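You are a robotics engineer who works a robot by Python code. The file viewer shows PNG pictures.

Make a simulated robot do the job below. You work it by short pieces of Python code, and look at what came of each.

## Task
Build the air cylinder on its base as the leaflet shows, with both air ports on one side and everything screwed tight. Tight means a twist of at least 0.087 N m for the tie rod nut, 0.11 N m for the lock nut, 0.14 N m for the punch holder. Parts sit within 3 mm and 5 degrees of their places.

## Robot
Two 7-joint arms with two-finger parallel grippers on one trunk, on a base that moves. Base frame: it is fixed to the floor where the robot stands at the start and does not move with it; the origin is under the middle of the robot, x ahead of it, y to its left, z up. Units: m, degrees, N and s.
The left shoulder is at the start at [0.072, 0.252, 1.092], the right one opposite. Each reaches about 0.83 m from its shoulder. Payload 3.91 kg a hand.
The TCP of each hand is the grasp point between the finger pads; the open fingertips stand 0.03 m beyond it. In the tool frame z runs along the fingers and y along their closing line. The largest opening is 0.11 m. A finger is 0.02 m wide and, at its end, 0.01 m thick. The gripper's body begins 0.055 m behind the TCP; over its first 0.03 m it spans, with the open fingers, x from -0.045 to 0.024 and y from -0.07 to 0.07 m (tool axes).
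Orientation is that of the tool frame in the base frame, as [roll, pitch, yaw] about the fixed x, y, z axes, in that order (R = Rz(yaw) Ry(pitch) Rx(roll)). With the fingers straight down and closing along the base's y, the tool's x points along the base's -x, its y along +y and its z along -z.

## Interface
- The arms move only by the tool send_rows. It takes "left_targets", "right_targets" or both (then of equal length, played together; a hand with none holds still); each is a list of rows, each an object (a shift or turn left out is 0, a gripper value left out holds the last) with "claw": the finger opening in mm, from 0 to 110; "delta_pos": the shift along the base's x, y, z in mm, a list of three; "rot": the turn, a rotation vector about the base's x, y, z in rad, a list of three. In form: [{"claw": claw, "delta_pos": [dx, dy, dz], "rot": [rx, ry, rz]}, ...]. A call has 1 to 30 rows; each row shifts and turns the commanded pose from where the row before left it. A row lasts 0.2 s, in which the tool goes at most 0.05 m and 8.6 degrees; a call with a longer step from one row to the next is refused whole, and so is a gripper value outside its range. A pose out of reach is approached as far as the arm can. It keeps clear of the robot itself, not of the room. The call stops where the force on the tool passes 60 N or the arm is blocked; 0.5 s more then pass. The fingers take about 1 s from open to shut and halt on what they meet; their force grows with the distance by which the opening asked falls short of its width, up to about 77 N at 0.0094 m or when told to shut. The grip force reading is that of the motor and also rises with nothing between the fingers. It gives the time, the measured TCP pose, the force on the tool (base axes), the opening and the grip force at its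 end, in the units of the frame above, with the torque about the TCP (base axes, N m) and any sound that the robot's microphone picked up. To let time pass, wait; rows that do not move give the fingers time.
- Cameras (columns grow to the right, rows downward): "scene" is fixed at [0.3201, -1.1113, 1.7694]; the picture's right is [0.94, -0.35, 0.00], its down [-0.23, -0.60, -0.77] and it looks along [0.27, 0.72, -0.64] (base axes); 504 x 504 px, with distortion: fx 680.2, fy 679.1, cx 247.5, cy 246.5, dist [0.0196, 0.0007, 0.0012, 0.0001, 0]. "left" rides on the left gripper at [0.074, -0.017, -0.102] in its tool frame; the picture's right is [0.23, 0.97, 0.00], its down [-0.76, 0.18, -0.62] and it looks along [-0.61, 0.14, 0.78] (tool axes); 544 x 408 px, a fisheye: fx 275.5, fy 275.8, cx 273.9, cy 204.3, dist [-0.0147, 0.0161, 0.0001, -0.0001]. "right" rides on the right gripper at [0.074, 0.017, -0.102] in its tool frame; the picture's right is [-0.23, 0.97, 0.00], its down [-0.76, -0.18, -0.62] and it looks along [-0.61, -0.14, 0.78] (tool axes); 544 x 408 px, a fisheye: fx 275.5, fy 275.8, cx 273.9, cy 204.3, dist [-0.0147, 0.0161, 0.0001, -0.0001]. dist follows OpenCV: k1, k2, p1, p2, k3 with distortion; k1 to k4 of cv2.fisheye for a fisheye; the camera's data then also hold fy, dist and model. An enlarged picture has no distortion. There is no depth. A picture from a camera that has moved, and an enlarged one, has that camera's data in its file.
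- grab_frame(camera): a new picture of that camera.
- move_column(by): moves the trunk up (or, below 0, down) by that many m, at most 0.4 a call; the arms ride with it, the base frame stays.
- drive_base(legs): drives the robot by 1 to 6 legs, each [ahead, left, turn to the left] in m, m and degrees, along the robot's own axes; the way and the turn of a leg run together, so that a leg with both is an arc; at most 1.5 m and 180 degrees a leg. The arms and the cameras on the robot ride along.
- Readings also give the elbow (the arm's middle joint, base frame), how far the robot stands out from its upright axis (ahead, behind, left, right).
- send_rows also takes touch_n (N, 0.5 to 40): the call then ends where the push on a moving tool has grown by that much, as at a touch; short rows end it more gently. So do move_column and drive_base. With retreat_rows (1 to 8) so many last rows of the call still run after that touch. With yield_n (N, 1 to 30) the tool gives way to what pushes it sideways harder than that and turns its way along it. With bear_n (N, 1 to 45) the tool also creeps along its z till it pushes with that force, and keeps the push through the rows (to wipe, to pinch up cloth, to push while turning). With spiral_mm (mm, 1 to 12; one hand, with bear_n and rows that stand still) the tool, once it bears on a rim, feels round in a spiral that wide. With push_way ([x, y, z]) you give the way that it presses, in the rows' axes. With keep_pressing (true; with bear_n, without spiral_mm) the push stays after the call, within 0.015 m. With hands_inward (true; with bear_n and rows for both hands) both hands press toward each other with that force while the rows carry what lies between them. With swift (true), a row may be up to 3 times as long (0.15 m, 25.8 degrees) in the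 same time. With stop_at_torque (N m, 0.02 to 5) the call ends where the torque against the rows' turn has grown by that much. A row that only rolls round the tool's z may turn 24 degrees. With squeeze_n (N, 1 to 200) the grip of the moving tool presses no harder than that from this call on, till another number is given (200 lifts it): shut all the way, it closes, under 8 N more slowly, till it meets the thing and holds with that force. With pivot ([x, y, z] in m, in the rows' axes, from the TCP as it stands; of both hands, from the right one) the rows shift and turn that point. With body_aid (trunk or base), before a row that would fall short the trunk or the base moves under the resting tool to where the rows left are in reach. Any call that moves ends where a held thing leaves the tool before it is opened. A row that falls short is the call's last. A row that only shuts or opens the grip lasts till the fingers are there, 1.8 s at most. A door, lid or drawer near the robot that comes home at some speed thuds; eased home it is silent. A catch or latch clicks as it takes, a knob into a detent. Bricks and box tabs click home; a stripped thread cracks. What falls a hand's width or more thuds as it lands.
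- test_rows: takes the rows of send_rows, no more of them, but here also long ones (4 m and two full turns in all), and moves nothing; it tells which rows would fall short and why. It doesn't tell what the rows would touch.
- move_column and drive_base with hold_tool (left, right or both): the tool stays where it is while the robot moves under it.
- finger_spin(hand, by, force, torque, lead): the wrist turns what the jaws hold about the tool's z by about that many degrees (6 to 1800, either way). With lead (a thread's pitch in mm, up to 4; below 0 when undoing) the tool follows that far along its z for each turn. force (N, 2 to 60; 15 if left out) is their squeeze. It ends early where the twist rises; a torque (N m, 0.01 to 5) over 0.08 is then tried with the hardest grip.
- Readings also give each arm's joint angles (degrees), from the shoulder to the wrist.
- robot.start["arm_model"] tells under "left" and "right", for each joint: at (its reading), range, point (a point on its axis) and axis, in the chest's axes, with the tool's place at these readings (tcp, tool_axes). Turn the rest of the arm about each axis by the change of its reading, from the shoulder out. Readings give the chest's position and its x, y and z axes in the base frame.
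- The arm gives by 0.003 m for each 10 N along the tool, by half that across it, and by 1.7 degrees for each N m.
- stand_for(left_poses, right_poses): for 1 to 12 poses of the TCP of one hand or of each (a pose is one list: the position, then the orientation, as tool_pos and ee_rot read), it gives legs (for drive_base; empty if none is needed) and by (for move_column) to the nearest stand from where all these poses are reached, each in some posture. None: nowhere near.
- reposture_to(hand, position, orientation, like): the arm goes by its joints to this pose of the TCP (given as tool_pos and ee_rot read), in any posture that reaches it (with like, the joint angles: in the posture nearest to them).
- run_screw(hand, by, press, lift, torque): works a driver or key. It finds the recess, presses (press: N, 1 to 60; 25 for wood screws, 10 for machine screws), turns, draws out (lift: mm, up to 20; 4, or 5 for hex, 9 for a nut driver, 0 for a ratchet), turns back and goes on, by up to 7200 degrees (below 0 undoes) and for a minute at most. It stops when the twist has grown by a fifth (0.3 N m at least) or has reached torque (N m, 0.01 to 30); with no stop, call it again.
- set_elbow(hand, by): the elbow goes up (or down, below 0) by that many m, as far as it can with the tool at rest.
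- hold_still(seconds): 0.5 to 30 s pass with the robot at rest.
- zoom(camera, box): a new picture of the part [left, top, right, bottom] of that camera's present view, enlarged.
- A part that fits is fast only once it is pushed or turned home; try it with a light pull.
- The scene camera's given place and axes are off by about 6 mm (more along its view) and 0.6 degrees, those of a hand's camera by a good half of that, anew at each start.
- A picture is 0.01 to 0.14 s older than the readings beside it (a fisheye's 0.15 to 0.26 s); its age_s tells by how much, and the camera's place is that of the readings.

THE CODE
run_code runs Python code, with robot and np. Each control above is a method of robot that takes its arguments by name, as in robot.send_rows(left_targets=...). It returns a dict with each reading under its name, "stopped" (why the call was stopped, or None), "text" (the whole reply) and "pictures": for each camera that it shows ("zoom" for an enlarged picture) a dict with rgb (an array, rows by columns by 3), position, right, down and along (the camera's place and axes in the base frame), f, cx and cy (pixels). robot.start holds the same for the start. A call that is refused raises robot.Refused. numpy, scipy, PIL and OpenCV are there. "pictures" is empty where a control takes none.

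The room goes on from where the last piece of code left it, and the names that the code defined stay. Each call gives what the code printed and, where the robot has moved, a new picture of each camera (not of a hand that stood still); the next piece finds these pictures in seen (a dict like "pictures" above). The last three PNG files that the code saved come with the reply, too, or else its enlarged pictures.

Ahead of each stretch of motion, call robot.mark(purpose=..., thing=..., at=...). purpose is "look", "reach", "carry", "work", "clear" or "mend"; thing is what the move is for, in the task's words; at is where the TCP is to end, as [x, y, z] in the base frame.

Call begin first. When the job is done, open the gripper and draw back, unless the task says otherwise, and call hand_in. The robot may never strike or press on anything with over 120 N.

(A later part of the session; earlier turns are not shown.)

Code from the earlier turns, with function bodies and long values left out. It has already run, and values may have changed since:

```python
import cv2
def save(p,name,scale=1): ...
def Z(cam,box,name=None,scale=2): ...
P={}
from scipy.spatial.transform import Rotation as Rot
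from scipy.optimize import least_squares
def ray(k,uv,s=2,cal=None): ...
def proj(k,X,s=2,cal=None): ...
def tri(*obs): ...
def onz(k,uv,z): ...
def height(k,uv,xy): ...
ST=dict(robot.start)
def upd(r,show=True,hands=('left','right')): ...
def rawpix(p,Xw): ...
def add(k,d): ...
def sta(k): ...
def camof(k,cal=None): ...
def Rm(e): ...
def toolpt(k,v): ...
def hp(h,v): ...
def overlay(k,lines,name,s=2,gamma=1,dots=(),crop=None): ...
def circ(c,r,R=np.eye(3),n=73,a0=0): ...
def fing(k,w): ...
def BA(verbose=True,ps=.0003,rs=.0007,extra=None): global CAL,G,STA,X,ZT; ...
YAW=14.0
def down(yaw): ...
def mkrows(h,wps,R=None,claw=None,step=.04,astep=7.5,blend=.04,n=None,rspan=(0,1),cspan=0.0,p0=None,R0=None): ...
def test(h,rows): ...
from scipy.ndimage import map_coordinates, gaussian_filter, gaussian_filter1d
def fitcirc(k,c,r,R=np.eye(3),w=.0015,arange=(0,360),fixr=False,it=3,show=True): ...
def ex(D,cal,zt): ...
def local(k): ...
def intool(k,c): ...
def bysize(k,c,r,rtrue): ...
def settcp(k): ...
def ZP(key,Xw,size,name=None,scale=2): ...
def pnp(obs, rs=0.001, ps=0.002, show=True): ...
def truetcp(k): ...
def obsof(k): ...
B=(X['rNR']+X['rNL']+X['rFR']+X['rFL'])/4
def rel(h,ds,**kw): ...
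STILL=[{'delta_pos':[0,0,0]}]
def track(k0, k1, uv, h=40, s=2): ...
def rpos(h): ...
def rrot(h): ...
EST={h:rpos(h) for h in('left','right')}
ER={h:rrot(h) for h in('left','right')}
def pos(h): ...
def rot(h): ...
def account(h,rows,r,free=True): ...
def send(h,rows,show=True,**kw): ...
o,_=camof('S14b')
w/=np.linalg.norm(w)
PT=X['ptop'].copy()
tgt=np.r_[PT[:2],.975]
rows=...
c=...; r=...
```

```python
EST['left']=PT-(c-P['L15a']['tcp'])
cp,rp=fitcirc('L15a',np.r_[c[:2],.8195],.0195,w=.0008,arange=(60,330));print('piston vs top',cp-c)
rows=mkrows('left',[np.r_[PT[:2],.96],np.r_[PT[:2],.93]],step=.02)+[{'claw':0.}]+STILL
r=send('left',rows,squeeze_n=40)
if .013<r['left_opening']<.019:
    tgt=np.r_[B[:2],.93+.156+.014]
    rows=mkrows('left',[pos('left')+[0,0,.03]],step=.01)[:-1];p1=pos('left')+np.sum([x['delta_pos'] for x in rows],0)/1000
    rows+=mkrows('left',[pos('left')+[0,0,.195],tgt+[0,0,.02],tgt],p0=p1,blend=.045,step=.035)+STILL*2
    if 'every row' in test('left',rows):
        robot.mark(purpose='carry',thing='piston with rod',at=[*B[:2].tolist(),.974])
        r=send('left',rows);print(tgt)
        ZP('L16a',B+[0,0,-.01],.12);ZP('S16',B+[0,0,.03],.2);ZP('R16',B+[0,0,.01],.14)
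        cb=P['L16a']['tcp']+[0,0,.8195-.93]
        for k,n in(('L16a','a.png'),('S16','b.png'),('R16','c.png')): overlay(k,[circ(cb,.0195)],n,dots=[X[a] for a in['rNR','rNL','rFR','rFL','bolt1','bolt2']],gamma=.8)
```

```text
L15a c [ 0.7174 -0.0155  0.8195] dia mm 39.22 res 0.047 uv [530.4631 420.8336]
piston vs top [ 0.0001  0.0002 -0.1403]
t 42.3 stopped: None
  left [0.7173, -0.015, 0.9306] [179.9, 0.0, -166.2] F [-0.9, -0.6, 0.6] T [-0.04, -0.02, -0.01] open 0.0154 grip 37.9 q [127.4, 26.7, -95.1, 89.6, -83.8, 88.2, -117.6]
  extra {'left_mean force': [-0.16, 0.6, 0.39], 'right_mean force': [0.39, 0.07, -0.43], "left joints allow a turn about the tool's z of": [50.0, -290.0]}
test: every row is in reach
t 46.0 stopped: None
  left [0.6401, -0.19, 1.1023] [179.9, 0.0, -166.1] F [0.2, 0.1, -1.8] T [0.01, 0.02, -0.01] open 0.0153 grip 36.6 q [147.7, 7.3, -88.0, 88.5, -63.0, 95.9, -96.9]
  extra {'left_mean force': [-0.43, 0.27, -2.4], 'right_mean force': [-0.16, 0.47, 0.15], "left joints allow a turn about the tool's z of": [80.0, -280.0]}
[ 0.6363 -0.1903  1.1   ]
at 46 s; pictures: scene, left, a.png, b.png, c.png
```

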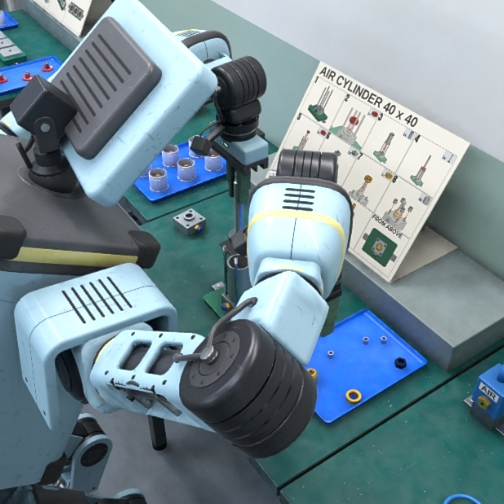

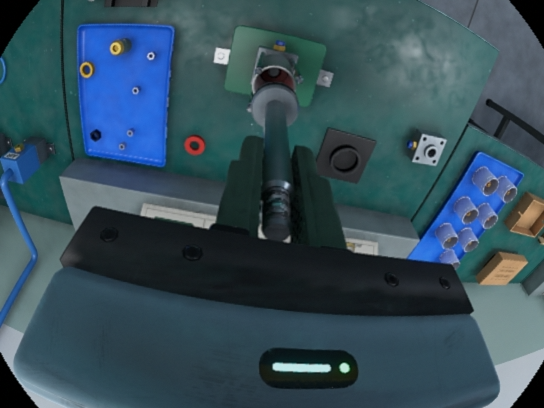

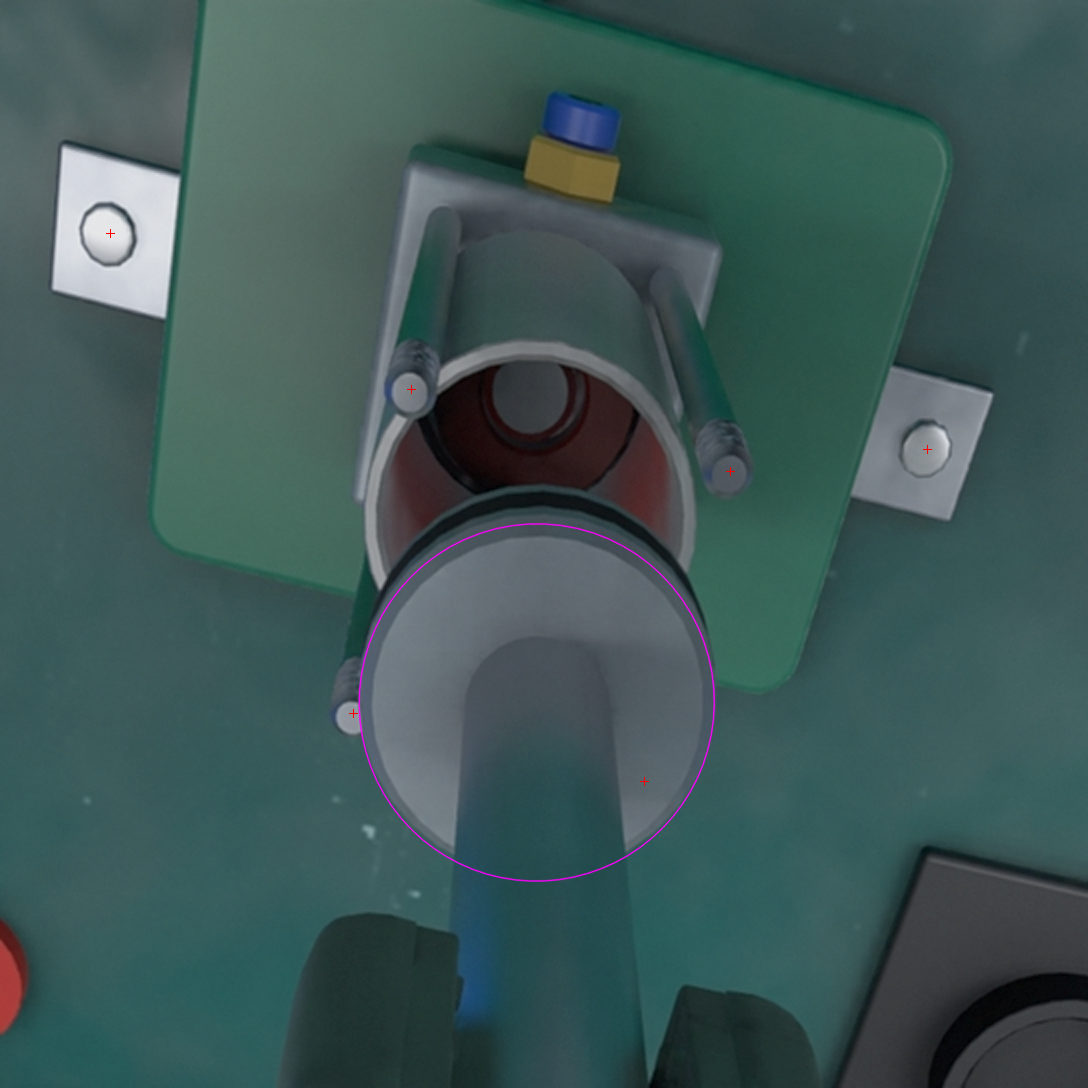

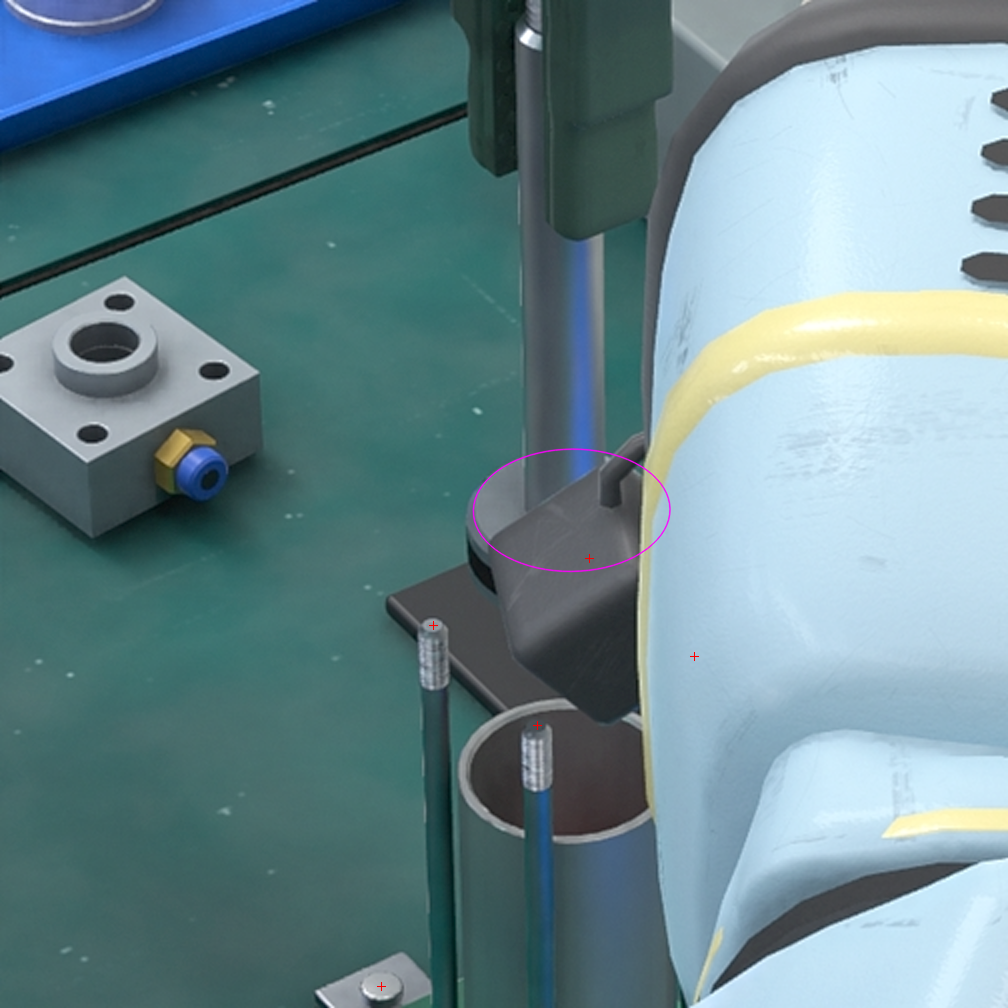

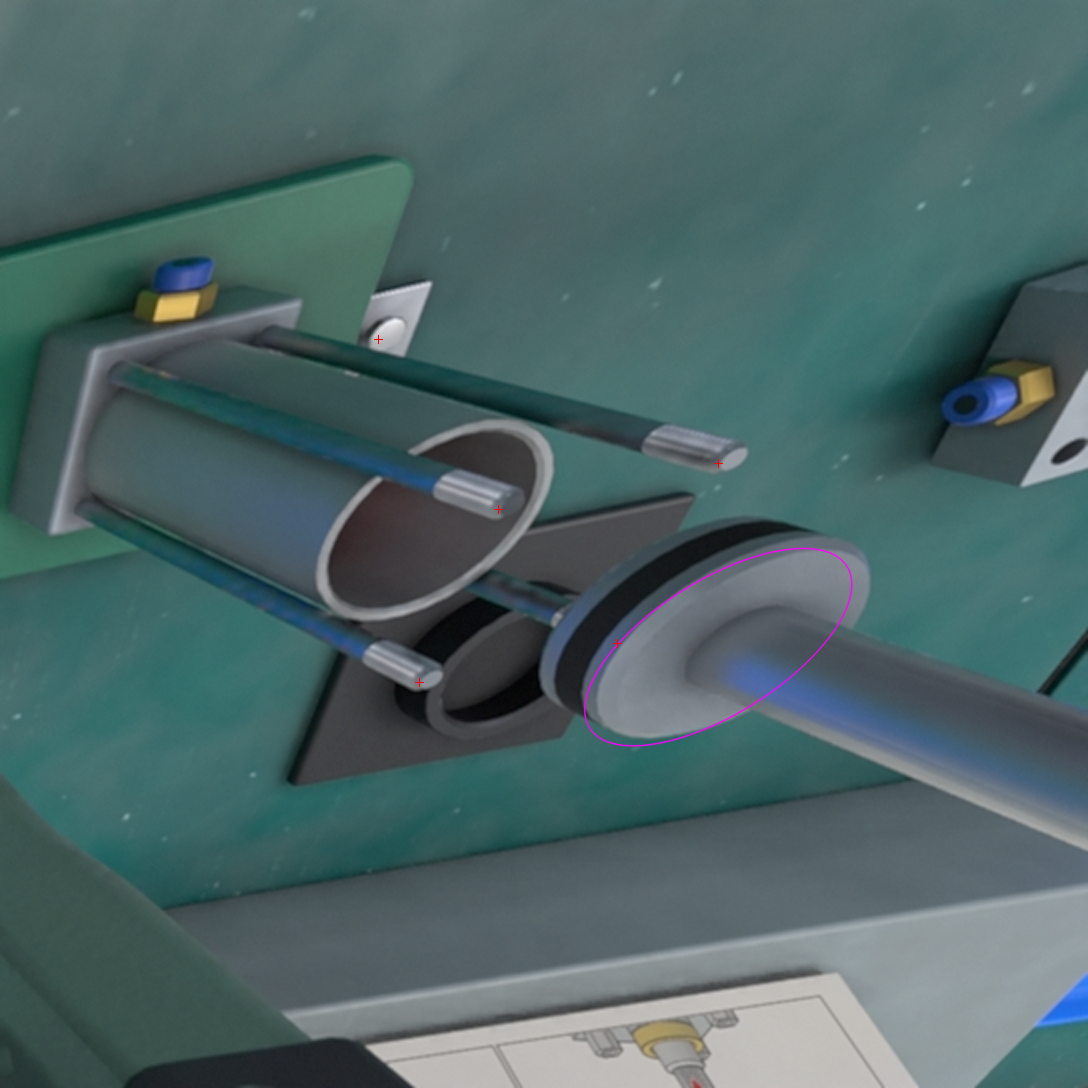

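```python
add('L16a',dict(rNR=(409,393),rNL=(728,476),rFR=(350,717),bolt1=(107,236),bolt2=(926,451)))
add('R16',dict(rNR=(510,502),rNL=(733,457),rFR=(431,678),bolt2=(388,334),speck3=(921,206),speck2=(655,284)))
T=pnp({'L16a':obsof('L16a')},rs=.001,ps=.0015);pnp({'R16':obsof('R16')},rs=.002,ps=.002)
cb=T+[0,0,.8195-.93]
c1,r1=fitcirc('L16a',cb,.018,w=.0007,arange=(45,315));c2,r2=fitcirc('R16',cb,.018,w=.0008,arange=(120,400))
pc=tri(('L16a',proj('L16a',c1)),('R16',proj('R16',c2)));print('piston top face',pc,pc[0]-B,pc[0]-T)
t1,_=fitcirc('L16a',np.r_[B[:2],.9255],.0225,w=.0007,arange=(80,290));t2,_=fitcirc('R16',np.r_[B[:2],.9255],.0225,w=.0007);t3,_=fitcirc('S16',np.r_[B[:2],.9255],.0225,w=.0007,arange=(70,300))
tc=tri(('L16a',proj('L16a',t1)),('R16',proj('R16',t2)),('S16',proj('S16',t3)));print('tube top',tc,tc[0]-B)
```

```text
pnp [ 0.08    0.2465  0.1153  0.1957 -0.7146  0.4628] res [ 0.3 -0.5 -0.1  0.4 -0.7  0.3 -0.3 -0.7  1.   0.5]
pnp [-0.2258 -1.1173 -0.5112 -0.4626  0.6557  1.2791] res [ 0.1  0.2 -0.5  0.2  0.1 -0.3  1.2  1.3 -0.2 -0.3 -0.6 -1. ]
L16a c [ 0.6385 -0.1887  0.9899] dia mm 36.33 res 0.02 uv [537.0965 711.5743]
R16 c [ 0.6387 -0.1889  0.9899] dia mm 38.62 res 0.044 uv [724.768  643.4513]
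piston top face (array([ 0.6387, -0.1887,  0.9896]), [0.1, 0.1]) [0.0023 0.0016 0.0308] [ 0.0001  0.0001 -0.1107]
L16a c [ 0.6364 -0.1904  0.9255] dia mm 44.59 res 0.067 uv [529.9195 526.4049]
R16 c [ 0.6368 -0.1913  0.9255] dia mm 44.94 res 0.142 uv [430.8895 524.718 ]
S16 c [ 0.6359 -0.1905  0.9255] dia mm 43.01 res 0.119 uv [563.4596 766.6661]
tube top (array([ 0.6366, -0.1903,  0.9249]), [0.0, 0.6, 0.6]) [ 0.0002 -0.0001 -0.0339]
at 46 s; pictures: none, as the robot has not moved
```

```python
EST['left']=T.copy();TC=tc[0]
rows=rel('left',[[-.0021,-.0017,-.01],[-.0021,-.0017,-.043]],step=.014)+STILL*2
r=send('left',rows)
ZP('L17a',B+[0,0,-.03],.12);ZP('R17',B+[0,0,-.02],.14);ZP('S17',B+[0,0,-.02],.14)
def auto(k,kref,names,h=14,m=22,z=None):
    # find landmarks in picture k by warping the patch round each from picture kref (horizontal plane through the landmark)
    out={}
    g=lambda kk: gaussian_filter(P[kk]['rgb'].astype(np.float32).mean(-1),.6)
    A,Bm=g(kref),g(k)
    def grad(im): return np.hypot(cv2.Sobel(im,cv2.CV_32F,1,0,ksize=5),cv2.Sobel(im,cv2.CV_32F,0,1,ksize=5))
    for n in names:
        size=.003 if n[0]=='r' else .007
        px=size/h/2
        def samp(im,kk,hh):
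            t=np.arange(-hh,hh+1)*px;Q=X[n]+np.stack([*np.meshgrid(t,t),np.zeros((len(t),len(t)))],-1);uv=proj(kk,Q,1)
            return map_coordinates(im,[uv[...,1],uv[...,0]],order=1,mode='nearest').astype(np.float32)
        M=int(.003/px)
        R_=cv2.matchTemplate(grad(samp(Bm,k,2*h+M)),grad(samp(A,kref,2*h)),cv2.TM_CCOEFF_NORMED);_,mx,_,l=cv2.minMaxLoc(R_)
        uv=proj(k,X[n]+[(l[0]-M)*px,(l[1]-M)*px,0])
        if mx>.55 and (uv>10).all() and (uv<1078).all(): out[n]=tuple(uv)
        else: print('miss',n,round(mx,2))
    return out
oL=auto('L17a','L16a',['rNR','rNL','rFR','bolt1','bolt2']);oR=auto('R17','R16',['rNR','rNL','rFR','bolt2','speck3','speck2'])
T=pnp({'L17a':oL},rs=.001,ps=.0015);pnp({'R17':oR},rs=.002,ps=.002)
cb=T+[0,0,-.1107];print('pred',cb-TC)
c1,r1=fitcirc('L17a',cb,.0181,w=.0007,arange=(45,315));print(c1-TC)
for k,n in(('L17a','a.png'),('S17','b.png'),('R17','c.png')): overlay(k,[circ(c1,.0181)],n,dots=[X[a] for a in['rNR','rNL','rFR','rFL','bolt1','bolt2']],gamma=.8,crop=(280,280,840,840))
```

```text
t 47.5 stopped: None
  left [0.6358, -0.1887, 1.0584] [179.9, 0.0, -166.2] F [-0.6, -0.4, -2.6] T [0.0, 0.0, 0.04] open 0.0153 grip 36.9 q [144.0, 8.4, -90.1, 93.8, -66.5, 91.9, -94.4]
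  extra {'left_mean force': [-0.23, 0.14, -2.49], 'right_mean force': [0.23, -0.06, 0.18], "left joints allow a turn about the tool's z of": [80.0, -280.0]}
miss rNR 0.31
pnp [-0.0179  0.1052 -0.6269  0.047   0.0101  0.8043] res [-0.1  0.2  0.   0.2  0.3 -0.5 -0.5  0.6  0.3 -0.5]
pnp [-0.5449 -0.6528 -0.2097 -0.6241  0.5225  1.384 ] res [ 0.   0.1  0.  -0.2 -0.1  0.2  0.  -0.2 -0.   0.1]
pred [-0.0013  0.0017  0.0213]
L17a c [ 0.6352 -0.1884  0.9463] dia mm 36.33 res 0.019 uv [554.8167 616.0598]
[-0.0014  0.0019  0.0213]
at 48 s; pictures: scene, left, a.png, b.png, c.png
```

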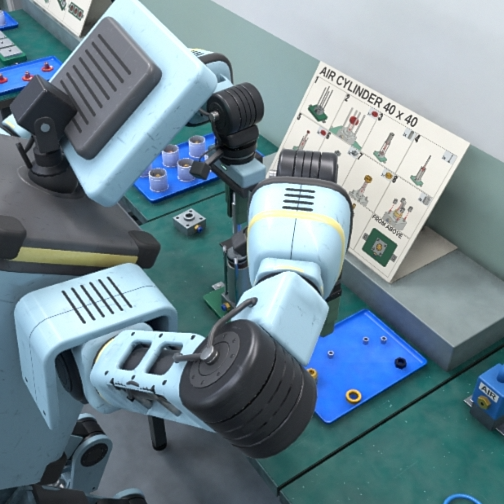

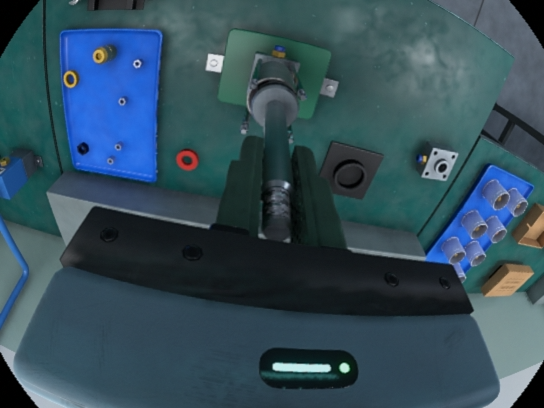

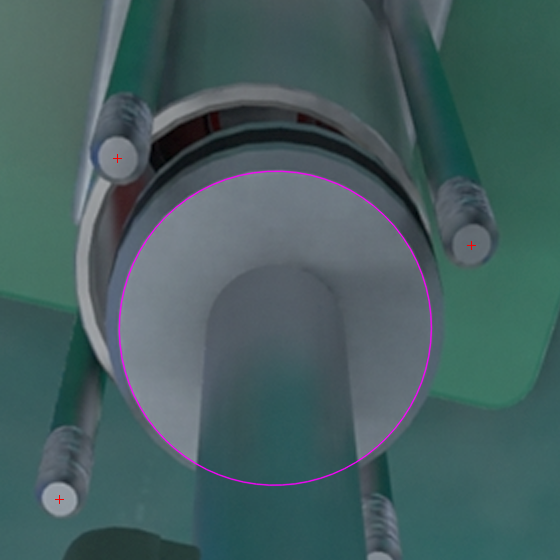

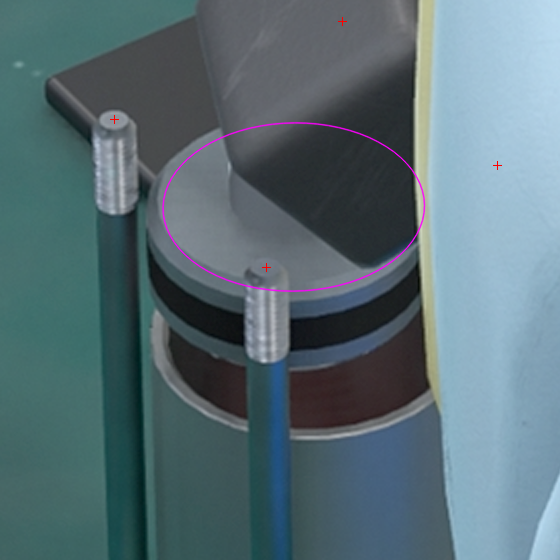

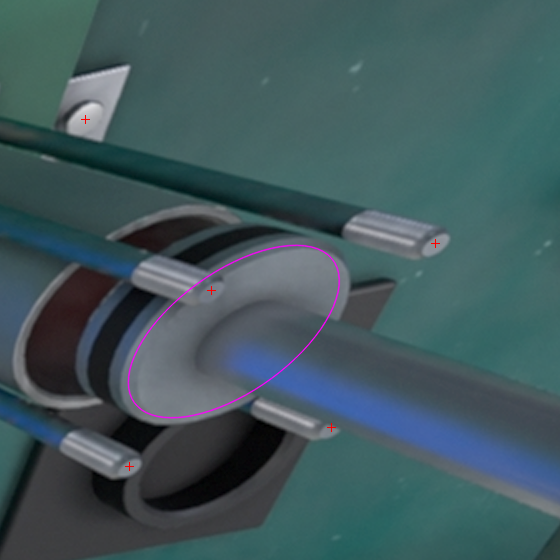

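```python
EST['left']=T.copy()
r=send('left',[{'delta_pos':[1.3,-1.7,-2]}]+STILL*2)
ZP('L18a',B+[0,0,-.03],.12)
T=pnp({'L18a':auto('L18a','L17a',['rNR','rNL','rFR','bolt1','bolt2'])},rs=.001,ps=.0015)
c1,r1=fitcirc('L18a',T+[0,0,-.1107],.0181,w=.0007,arange=(45,315));e=c1-TC;print(e)
if np.linalg.norm(e[:2])<.0009:
    EST['left']=T.copy()
    rows=[{'delta_pos':[-e[0]*700,-e[1]*700,-2]}]+[{'delta_pos':[0,0,-2]}]*4+[{'delta_pos':[0,0,-4]}]*4+STILL*2
    r=send('left',rows,touch_n=6)
    ZP('S18',B+[0,0,-.02],.14,'b.png',1);ZP('R18',B+[0,0,-.02],.14,'c.png',1)
```

```text
t 48.2 stopped: None
  left [0.6379, -0.1918, 1.0561] [179.9, 0.0, -166.2] F [0.1, -0.1, -2.2] T [0.03, 0.0, -0.01] open 0.0153 grip 37.0 q [143.9, 7.8, -90.2, 93.1, -66.6, 91.8, -94.4]
  extra {'left_mean force': [0.11, 0.15, -2.53], 'right_mean force': [-0.14, -0.23, 0.09], "left joints allow a turn about the tool's z of": [80.0, -280.0]}
miss rNR 0.54
pnp [ 0.1463  0.0885 -0.6857  1.6346  0.9958  0.2025] res [ 0.2 -0.2  0.1  0.6  0.1  0.3 -0.4 -0.7]
L18a c [ 0.6369 -0.1912  0.945 ] dia mm 36.32 res 0.021 uv [509.5428 611.3448]
[ 0.0003 -0.0009  0.0201]
at 48 s; pictures: scene, left, 169_zoom.png
```

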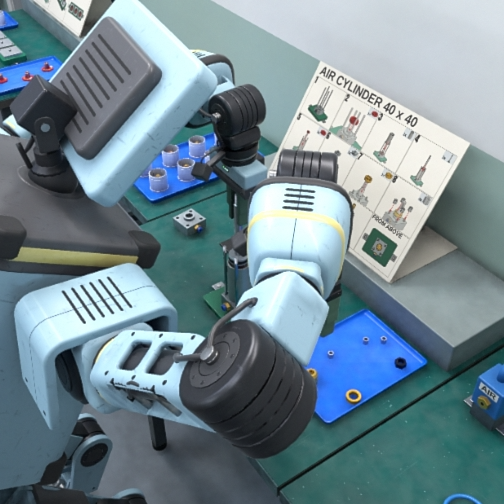

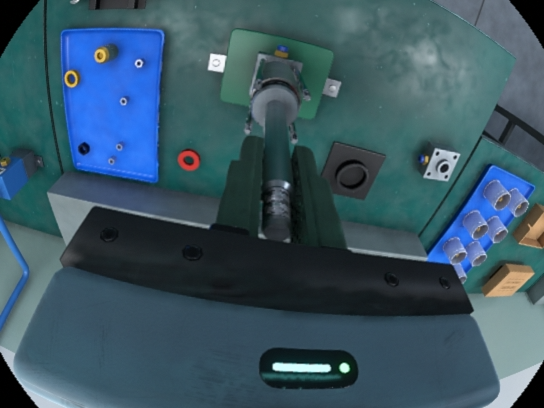

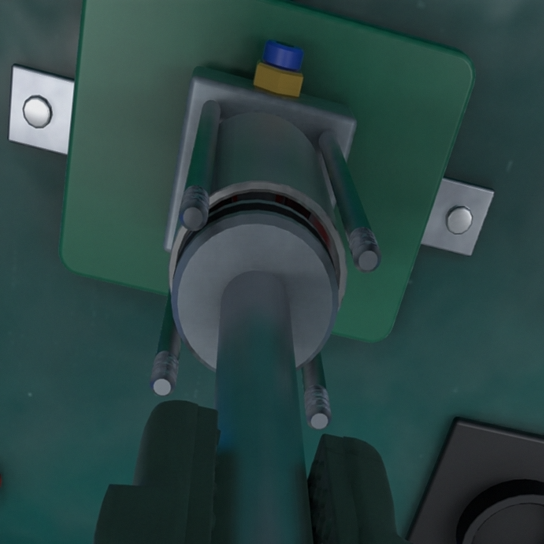

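```python
EST['left']=T.copy()
rows=[{'delta_pos':[-.2,.5,-2]}]+[{'delta_pos':[0,0,-2]}]*4+[{'delta_pos':[0,0,-4]}]*2+[{'delta_pos':[0,0,-5]}]*11+[{'delta_pos':[0,0,-3]}]*2+[{'delta_pos':[0,0,-1.5]}]*7
r=send('left',rows,touch_n=9);print('expected z',T[2]-.0825)
ZP('S18',B+[0,0,-.02],.16,'b.png',2);ZP('R18',B+[0,0,-.02],.14,'c.png',1)
```

```text
t 54.2 stopped: stopped in row 27 (left hand): the force on the tool changed by as much as was asked; the commanded pose now lies on the row's line, as far along as the tool got
  left [0.6383, -0.1913, 0.9713] [-180.0, 0.2, -166.1] F [1.0, 0.5, -1.6] T [0.14, -0.02, -0.02] open 0.0153 grip 37.2 q [137.4, 8.2, -96.3, 98.5, -74.0, 84.0, -91.4]
  extra {"left joints allow a turn about the tool's z of": [80.0, -270.0], 'stopped in row 27 (left hand)': "the force on the tool changed by as much as was asked; the commanded pose now lies on the row's line, as far along as the tool got"}
expected z 0.9732395078332137
at 54 s; pictures: scene, left, b.png, c.png
```

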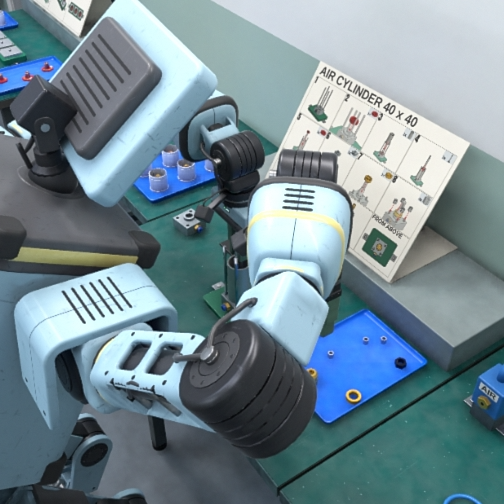

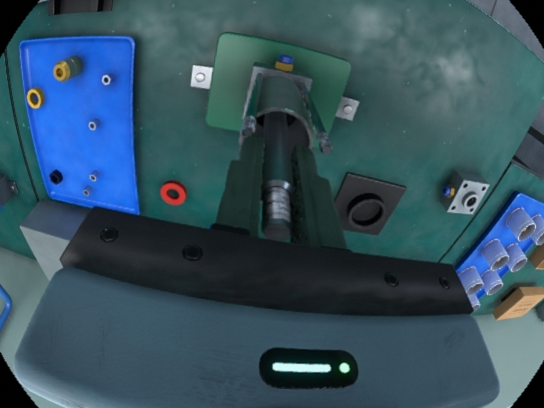

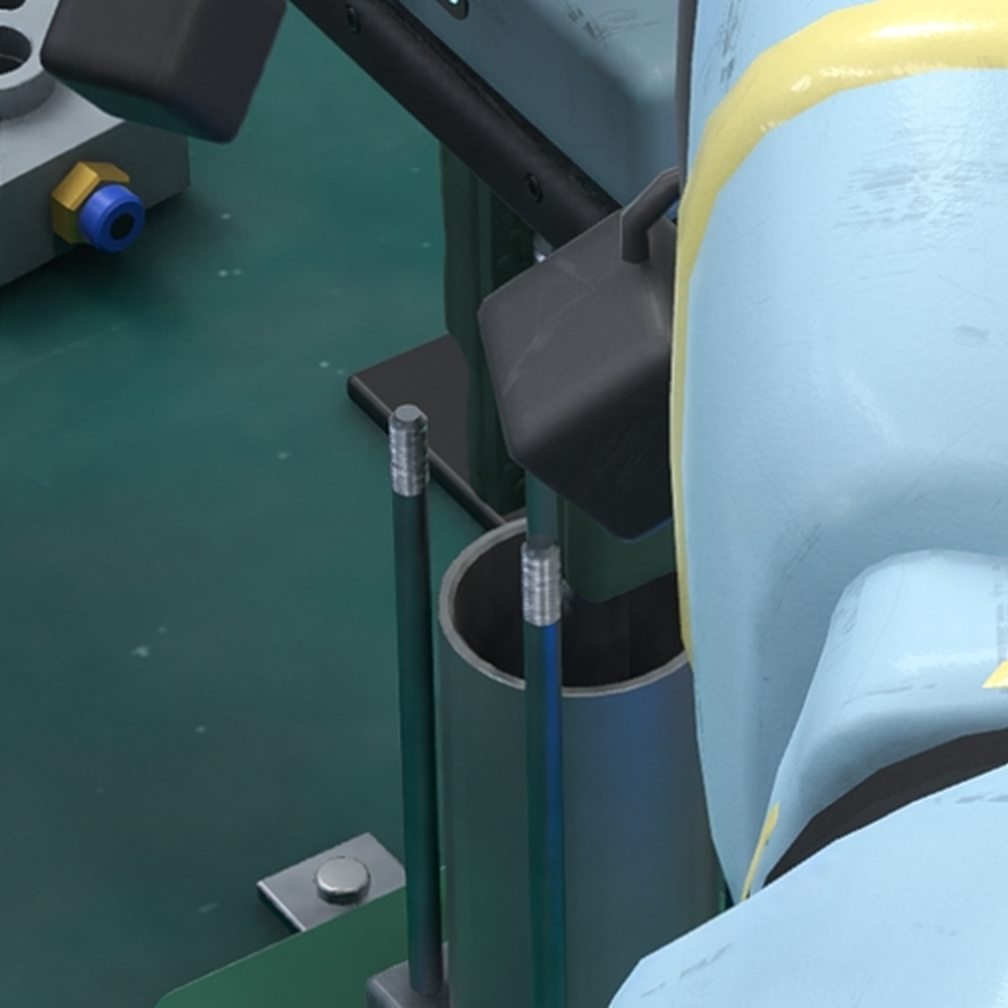

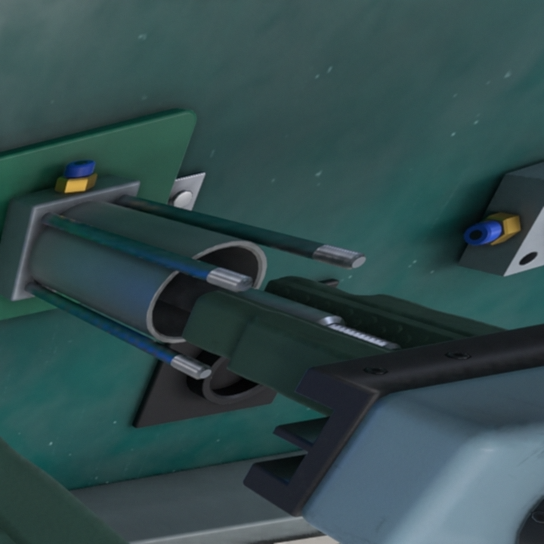

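```python
def send2(L,R_,show=True,**kw):
    n=max(len(L),len(R_));L=L+STILL*(n-len(L));R_=R_+STILL*(n-len(R_));assert n<=30
    r=upd(robot.send_rows(left_targets=L,right_targets=R_,**kw),show);account('left',L,r);account('right',R_,r);return r
def test2(L,R_):
    n=max(len(L),len(R_));L=L+STILL*(n-len(L));R_=R_+STILL*(n-len(R_))
    t=robot.test_rows(left_targets=L,right_targets=R_)['text'];print(n,'test:',t);return t
CAPC=np.mean([X['caph%d'%i] for i in(1,2,3,4)],0);d=X['caph2']+X['caph3']-X['caph1']-X['caph4'];d2=X['caph3']+X['caph4']-X['caph1']-X['caph2']
paz=(np.degrees(np.arctan2(d[1],d[0]))+np.degrees(np.arctan2(d2[1],d2[0]))-90)/2;print('port azimuth',paz);CAPYAW=paz+180
EST['left']=np.array([.637,-.1908,.972]);EST['right']=rpos('right');ER['right']=rrot('right')
robot.mark(purpose='clear',thing='piston with rod',at=[.637,-.191,1.06])
r=send('left',[{'claw':50.}],show=False)
L=mkrows('left',[pos('left')+[0,0,.115],np.r_[CAPC[:2],1.04],np.r_[CAPC[:2],.885]],down(CAPYAW),claw=78,cspan=.1,blend=.04,step=.04,rspan=(.18,.95),astep=8.3)+STILL*2
RR=X['ringR']
R_=STILL*4+mkrows('right',[np.r_[RR[:2]+[0,-.01],1.02],np.r_[RR[:2],.872]],down(YAW),claw=56,blend=.07,n=len(L)-6)
if 'every row' in test2(L,R_):
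    robot.mark(purpose='reach',thing='second red bumper ring (right hand) and end cap (left hand)',at=[*RR[:2].tolist(),.832])
    r=send2(L,R_)
    ZP('R19a',RR,.09);ZP('L19a',CAPC,.1,'b.png');ZP('S19',B+[0,0,0],.16,'c.png')
    c,rr=fitcirc('R19a',RR,.017,w=.002,arange=(-110,110));c,rr=fitcirc('R19a',c,.017,w=.0007);print(intool('R19a',c),intool('R19a',bysize('R19a',c,rr,.0169)))
    overlay('R19a',[circ(c,rr)],'a.png',s=1)
```

```text
port azimuth -68.45713257252967
19 test: right hand would fall short: row 12, 13, 14 (row 12: joint 2 at its end (1 is at the shoulder); short by 0.021 m and 0.0 degrees; another posture of the arm reaches the last pose; with body_aid the robot looks for a place from which the rows are in reach)
at 55 s; pictures: scene, left
```

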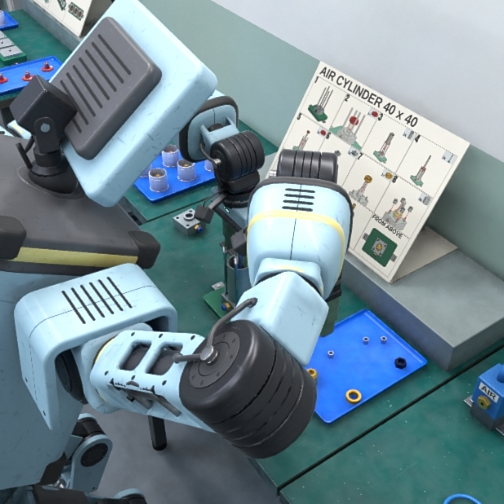

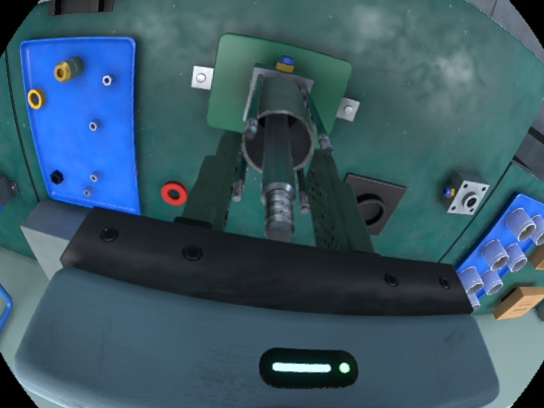

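```python
robot.mark(purpose='reach',thing='end cap',at=[*CAPC[:2].tolist(),.838])
r=send('left',L)
AM=robot.start['arm_model']
def fk(h,q):
    m=AM[h];R=np.eye(3);t=np.zeros(3);pts_=[]
    for i in range(7):
        a=np.array(m['axis'][i]);a=a/np.linalg.norm(a);p=np.array(m['point'][i]);pts_.append(R@p+t)
        Ri=Rot.from_rotvec(a*np.radians(q[i]-m['at'][i])).as_matrix();t=t+R@(p-Ri@p);R=R@Ri
    C=np.array(ST['chest axes']).T;c=np.array(ST['chest position'])
    return C@(R@np.array(m['tcp'])+t)+c, C@R@np.array(m['tool_axes']).T, np.array(pts_)@C.T+c
for h in('left','right'):
    p,R,_=fk(h,ST[h+'_joint angles']);print(p,Rot.from_matrix(R).as_euler('xyz',degrees=True),rpos(h))
def ik(h,p,R,like,w=.002):
    lo,hi=np.array(AM[h]['range']).T
    def f(q):
        a,b,_=fk(h,q);return np.r_[(a-p)*100,(Rot.from_matrix(b)*R.inv()).as_rotvec()*20,w*(q-like)[:6]]
    s=least_squares(f,np.clip(like,lo+1,hi-1),bounds=(lo,hi));return s.x,np.linalg.norm(s.fun[:6])
q0=np.array(ST['right_joint angles'])
pe=np.array([.72,-.36,1.09])
q1,e=ik('right',pe,down(YAW),np.array([130,40,-90,95,-80,90,-130.]));print(q1,e)
for t in np.linspace(0,1,9):
    a,b,J=fk('right',q0+(q1-q0)*t);print(a,b[:,2],'elbow',J[3])
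for n,p,y in [('ring',np.r_[RR[:2],.83],YAW),('B',np.r_[B[:2],1.0],YAW),('B',np.r_[B[:2],1.0],YAW+45),('B',np.r_[B[:2],1.0],YAW-45),('n4',np.r_[X['n4'][:2],.835],YAW),('yel',np.r_[X['yellow'][:2],.835],YAW)]:
    print(n,y,*ik('right',p,down(y),q1))
ZP('L19a',CAPC,.1,'b.png');ZP('R19',B+[0,0,0],.14,'c.png')
```

```text
t 58.6 stopped: None
  left [0.6189, 0.0986, 0.8838] [179.6, -0.3, -68.6] F [-0.4, 0.4, 0.8] T [0.0, 0.01, 0.01] open 0.0786 grip 0.1 q [134.9, 50.7, -111.9, 111.5, -84.8, 76.9, -24.0]
  extra {'left_mean force': [0.63, -0.26, -0.04], 'right_mean force': [0.02, 0.2, 0.03], "left joints allow a turn about the tool's z of": [140.0, -200.0]}
[0.6192 0.0985 0.8844] [179.7357  -0.1723 -68.5475] [0.6189 0.0986 0.8838]
[ 0.6246 -0.4865  1.1136] [ 179.9938   -0.0277 -166.0608] [ 0.6247 -0.4861  1.1127]
[ 141.855    45.0265  -85.3012  104.3903  -69.6999  105.0877 -117.4186] 0.00019417467006649735
[ 0.6246 -0.4865  1.1136] [-0.0005 -0.     -1.    ] elbow [ 0.4543 -0.7426  1.2788]
[ 0.6363 -0.5365  1.1126] [ 0.0249  0.14   -0.9898] elbow [ 0.4247 -0.7813  1.2311]
[ 0.647  -0.5636  1.096 ] [ 0.0252  0.2827 -0.9588] elbow [ 0.4189 -0.8033  1.1741]
[ 0.6622 -0.5626  1.0735] [-0.0053  0.4002 -0.9163] elbow [ 0.4378 -0.8072  1.1209]
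[ 0.6808 -0.5355  1.0561] [-0.0623  0.4652 -0.8829] elbow [ 0.4766 -0.7941  1.0837]
[ 0.6979 -0.4903  1.0499] [-0.124   0.4579 -0.8803] elbow [ 0.5261 -0.7665  1.0711]
[ 0.7092 -0.4386  1.0553] [-0.1544  0.3713 -0.9155] elbow [ 0.5746 -0.7285  1.0869]
[ 0.7152 -0.3921  1.069 ] [-0.1178  0.2126 -0.97  ] elbow [ 0.6104 -0.6847  1.1288]
[ 0.72 -0.36  1.09] [-0. -0. -1.] elbow [ 0.6245 -0.6393  1.1899]
ring 14.0 [ 117.3662   24.8513  -98.3218   80.4005  -91.044    80.1485 -124.306 ] 0.0004970986381420819
B 14.0 [133.1405  20.0655 -87.4536 106.9906 -76.4033  93.0549 -92.5776] 0.00020657256458144822
B 59.0 [ 133.1408   20.0613  -87.4528  106.9922  -76.4034   93.0539 -137.5717] 0.0002066030450207203
B -31.0 [133.1404  20.0722 -87.4533 106.9957 -76.4024  93.0552 -47.579 ] 0.00020652827551888243
n4 14.0 [ 117.9822   38.4777  -98.3373   78.4594  -89.821    80.0686 -140.0404] 0.00044186234606329895
yel 14.0 [ 119.1509   63.8033 -100.6952  111.6749  -94.8541   79.3187 -131.7658] 0.0007296390267216567
at 59 s; pictures: scene, left, b.png, c.png
```

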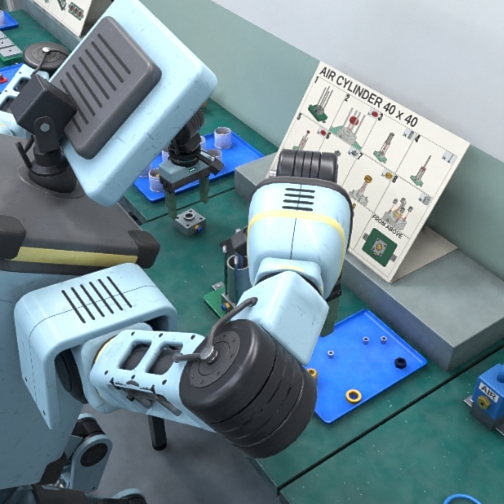

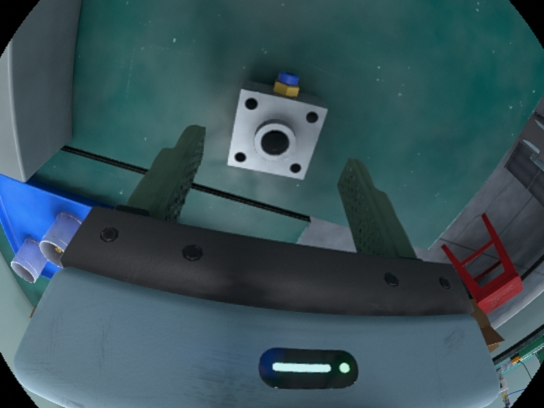

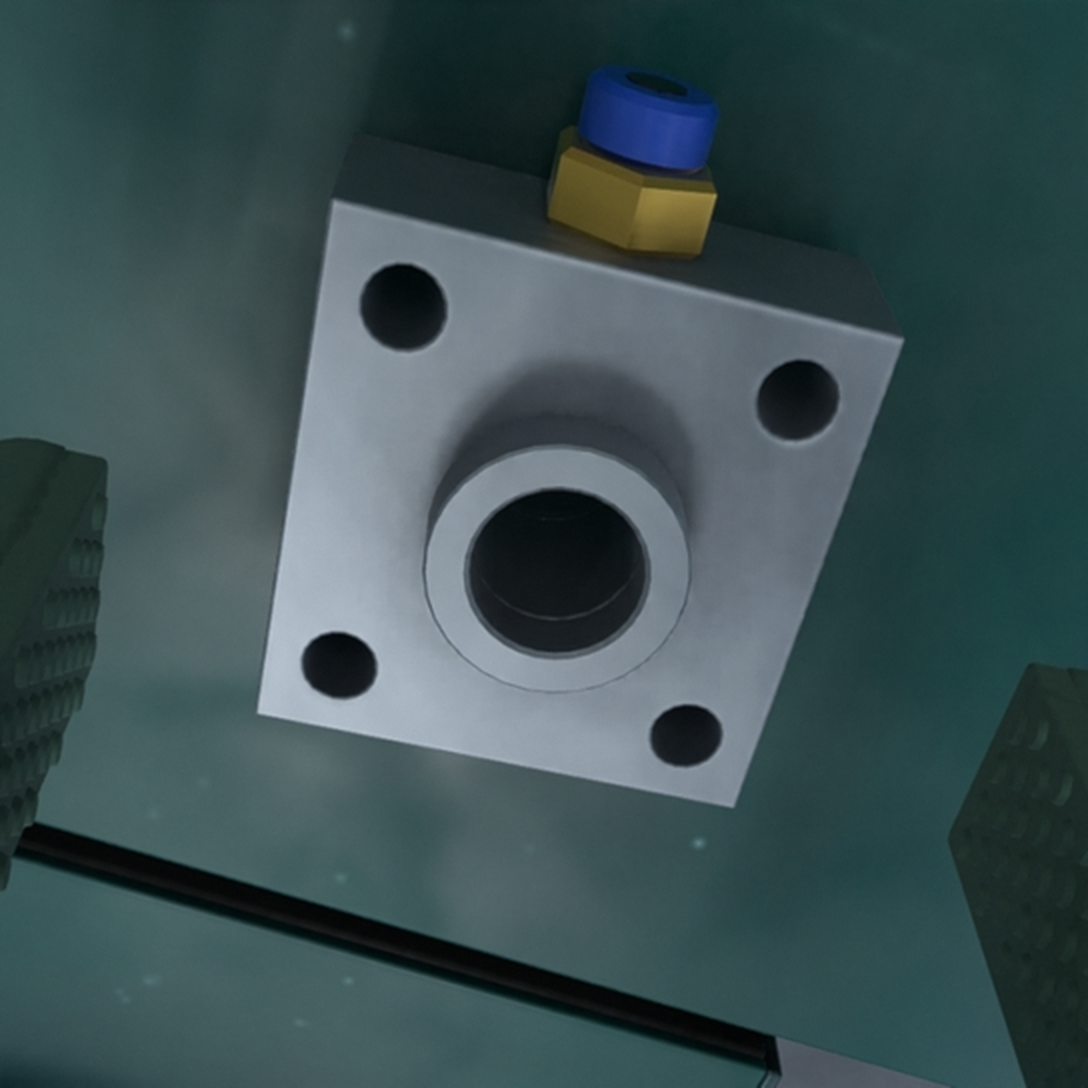

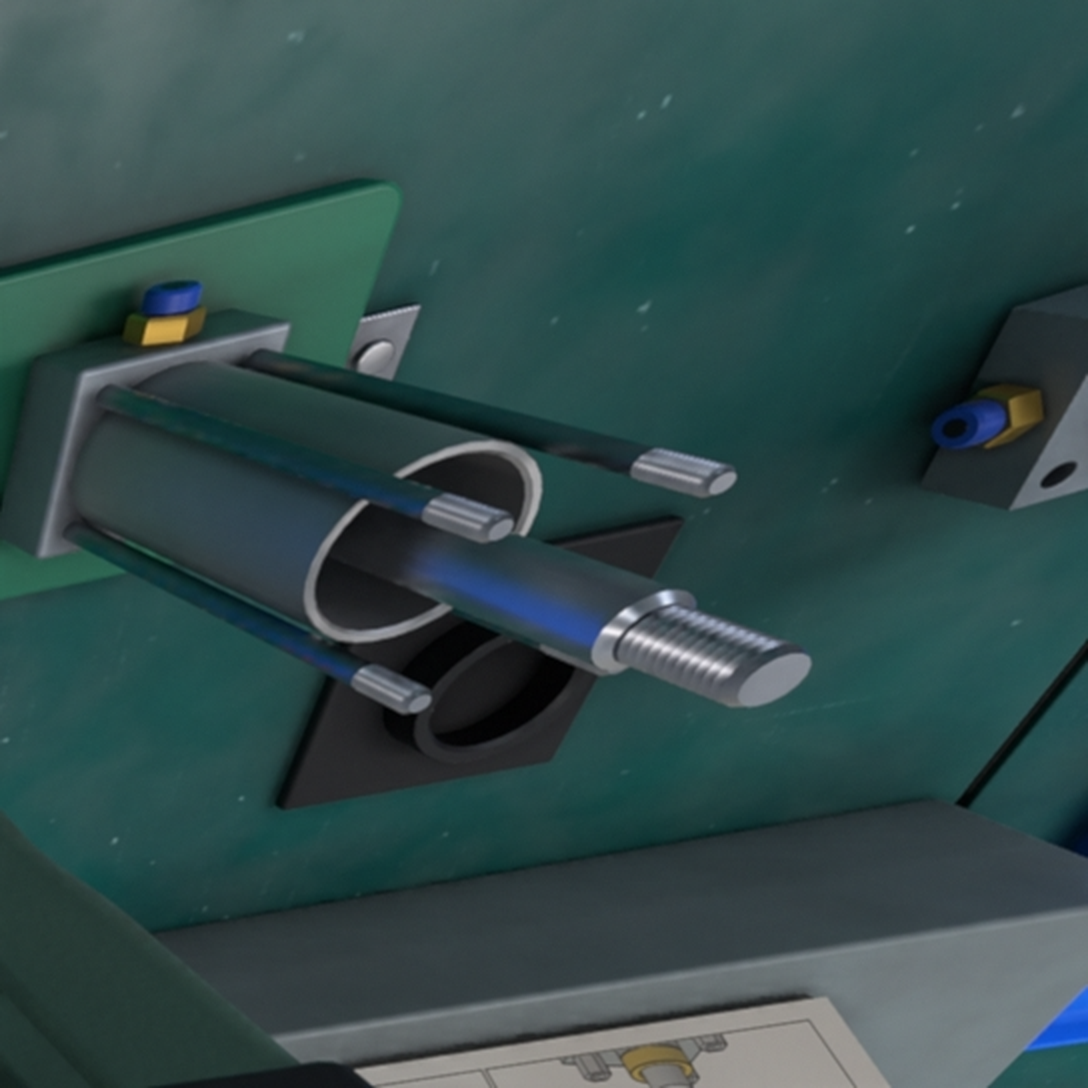

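```python
add('R19',dict(rNR=(500,528),rNL=(722,483),rFR=(419,703),bolt2=(376,358),speck3=(910,229),speck2=(645,307),rod=(774,678)))
add('L19a',dict(caph3=(403,307),caph2=(797,400),caph4=(339,665),caph1=(686,736),capboss=(557,572)));P['L19a']['sig']=1.5
pe=np.array([.75,-.32,1.06]);q1,e=ik('right',pe,down(YAW),np.array([130,40,-90,95,-80,90,-130.]));print(q1)
robot.mark(purpose='reach',thing='second red bumper ring',at=[*RR[:2].tolist(),.832])
r=upd(robot.reposture_to(hand='right',position=pe.tolist(),orientation=[180,0,YAW-180],like=q1.tolist()),hands=('right',))
EST['right']=(pe+rpos('right'))/2;ER['right']=down(YAW)
R_=mkrows('right',[np.r_[RR[:2],.99],np.r_[RR[:2],.872]],down(YAW),claw=56,blend=.07)+STILL*2
if not r['stopped'] and 'every row' in test('right',R_):
    r=send('right',R_)
    ZP('R20a',RR,.09);ZP('R20b',[.85,-.39,.81],.14,'b.png')
    c,rr=fitcirc('R20a',RR,.017,w=.003,arange=(-90,110),fixr=True);c,rr=fitcirc('R20a',c,.017,w=.0007);print(intool('R20a',c),intool('R20a',bysize('R20a',c,rr,.0169)))
    overlay('R20a',[circ(c,rr)],'a.png',s=1)
```

```text
[ 138.4088   38.2572  -87.7699   97.413   -73.91    101.3043 -119.0972]
t 64.2 stopped: None
  right [0.7497, -0.3194, 1.0589] [-179.8, -0.1, -166.2] F [-0.2, -0.6, 0.6] T [0.01, 0.01, 0.0] open 0.11 grip 0.0 q [136.2, 38.0, -84.0, 97.2, -75.4, 103.9, -118.4]
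test: every row is in reach
t 66.3 stopped: None
  right [0.8091, -0.2499, 0.8715] [-179.8, -0.2, -166.2] F [-0.5, 0.1, 0.3] T [0.02, 0.04, -0.01] open 0.0554 grip 0.0 q [119.4, 25.8, -93.5, 81.5, -90.3, 86.2, -124.2]
  extra {'left_mean force': [-0.27, -0.12, -0.23], 'right_mean force': [0.33, 0.19, -0.04], "right joints allow a turn about the tool's z of": [290.0, -40.0]}
R20a c [ 0.8092 -0.2506  0.8067] dia mm 34.0 res 0.069 uv [550.1092 596.7309]
R20a c [ 0.809  -0.2507  0.8067] dia mm 34.35 res 0.031 uv [549.4338 594.5725]
[-0.0015  0.0011  0.0656] [-0.0003  0.0013  0.0631]
at 66 s; pictures: scene, right, b.png, a.png
```

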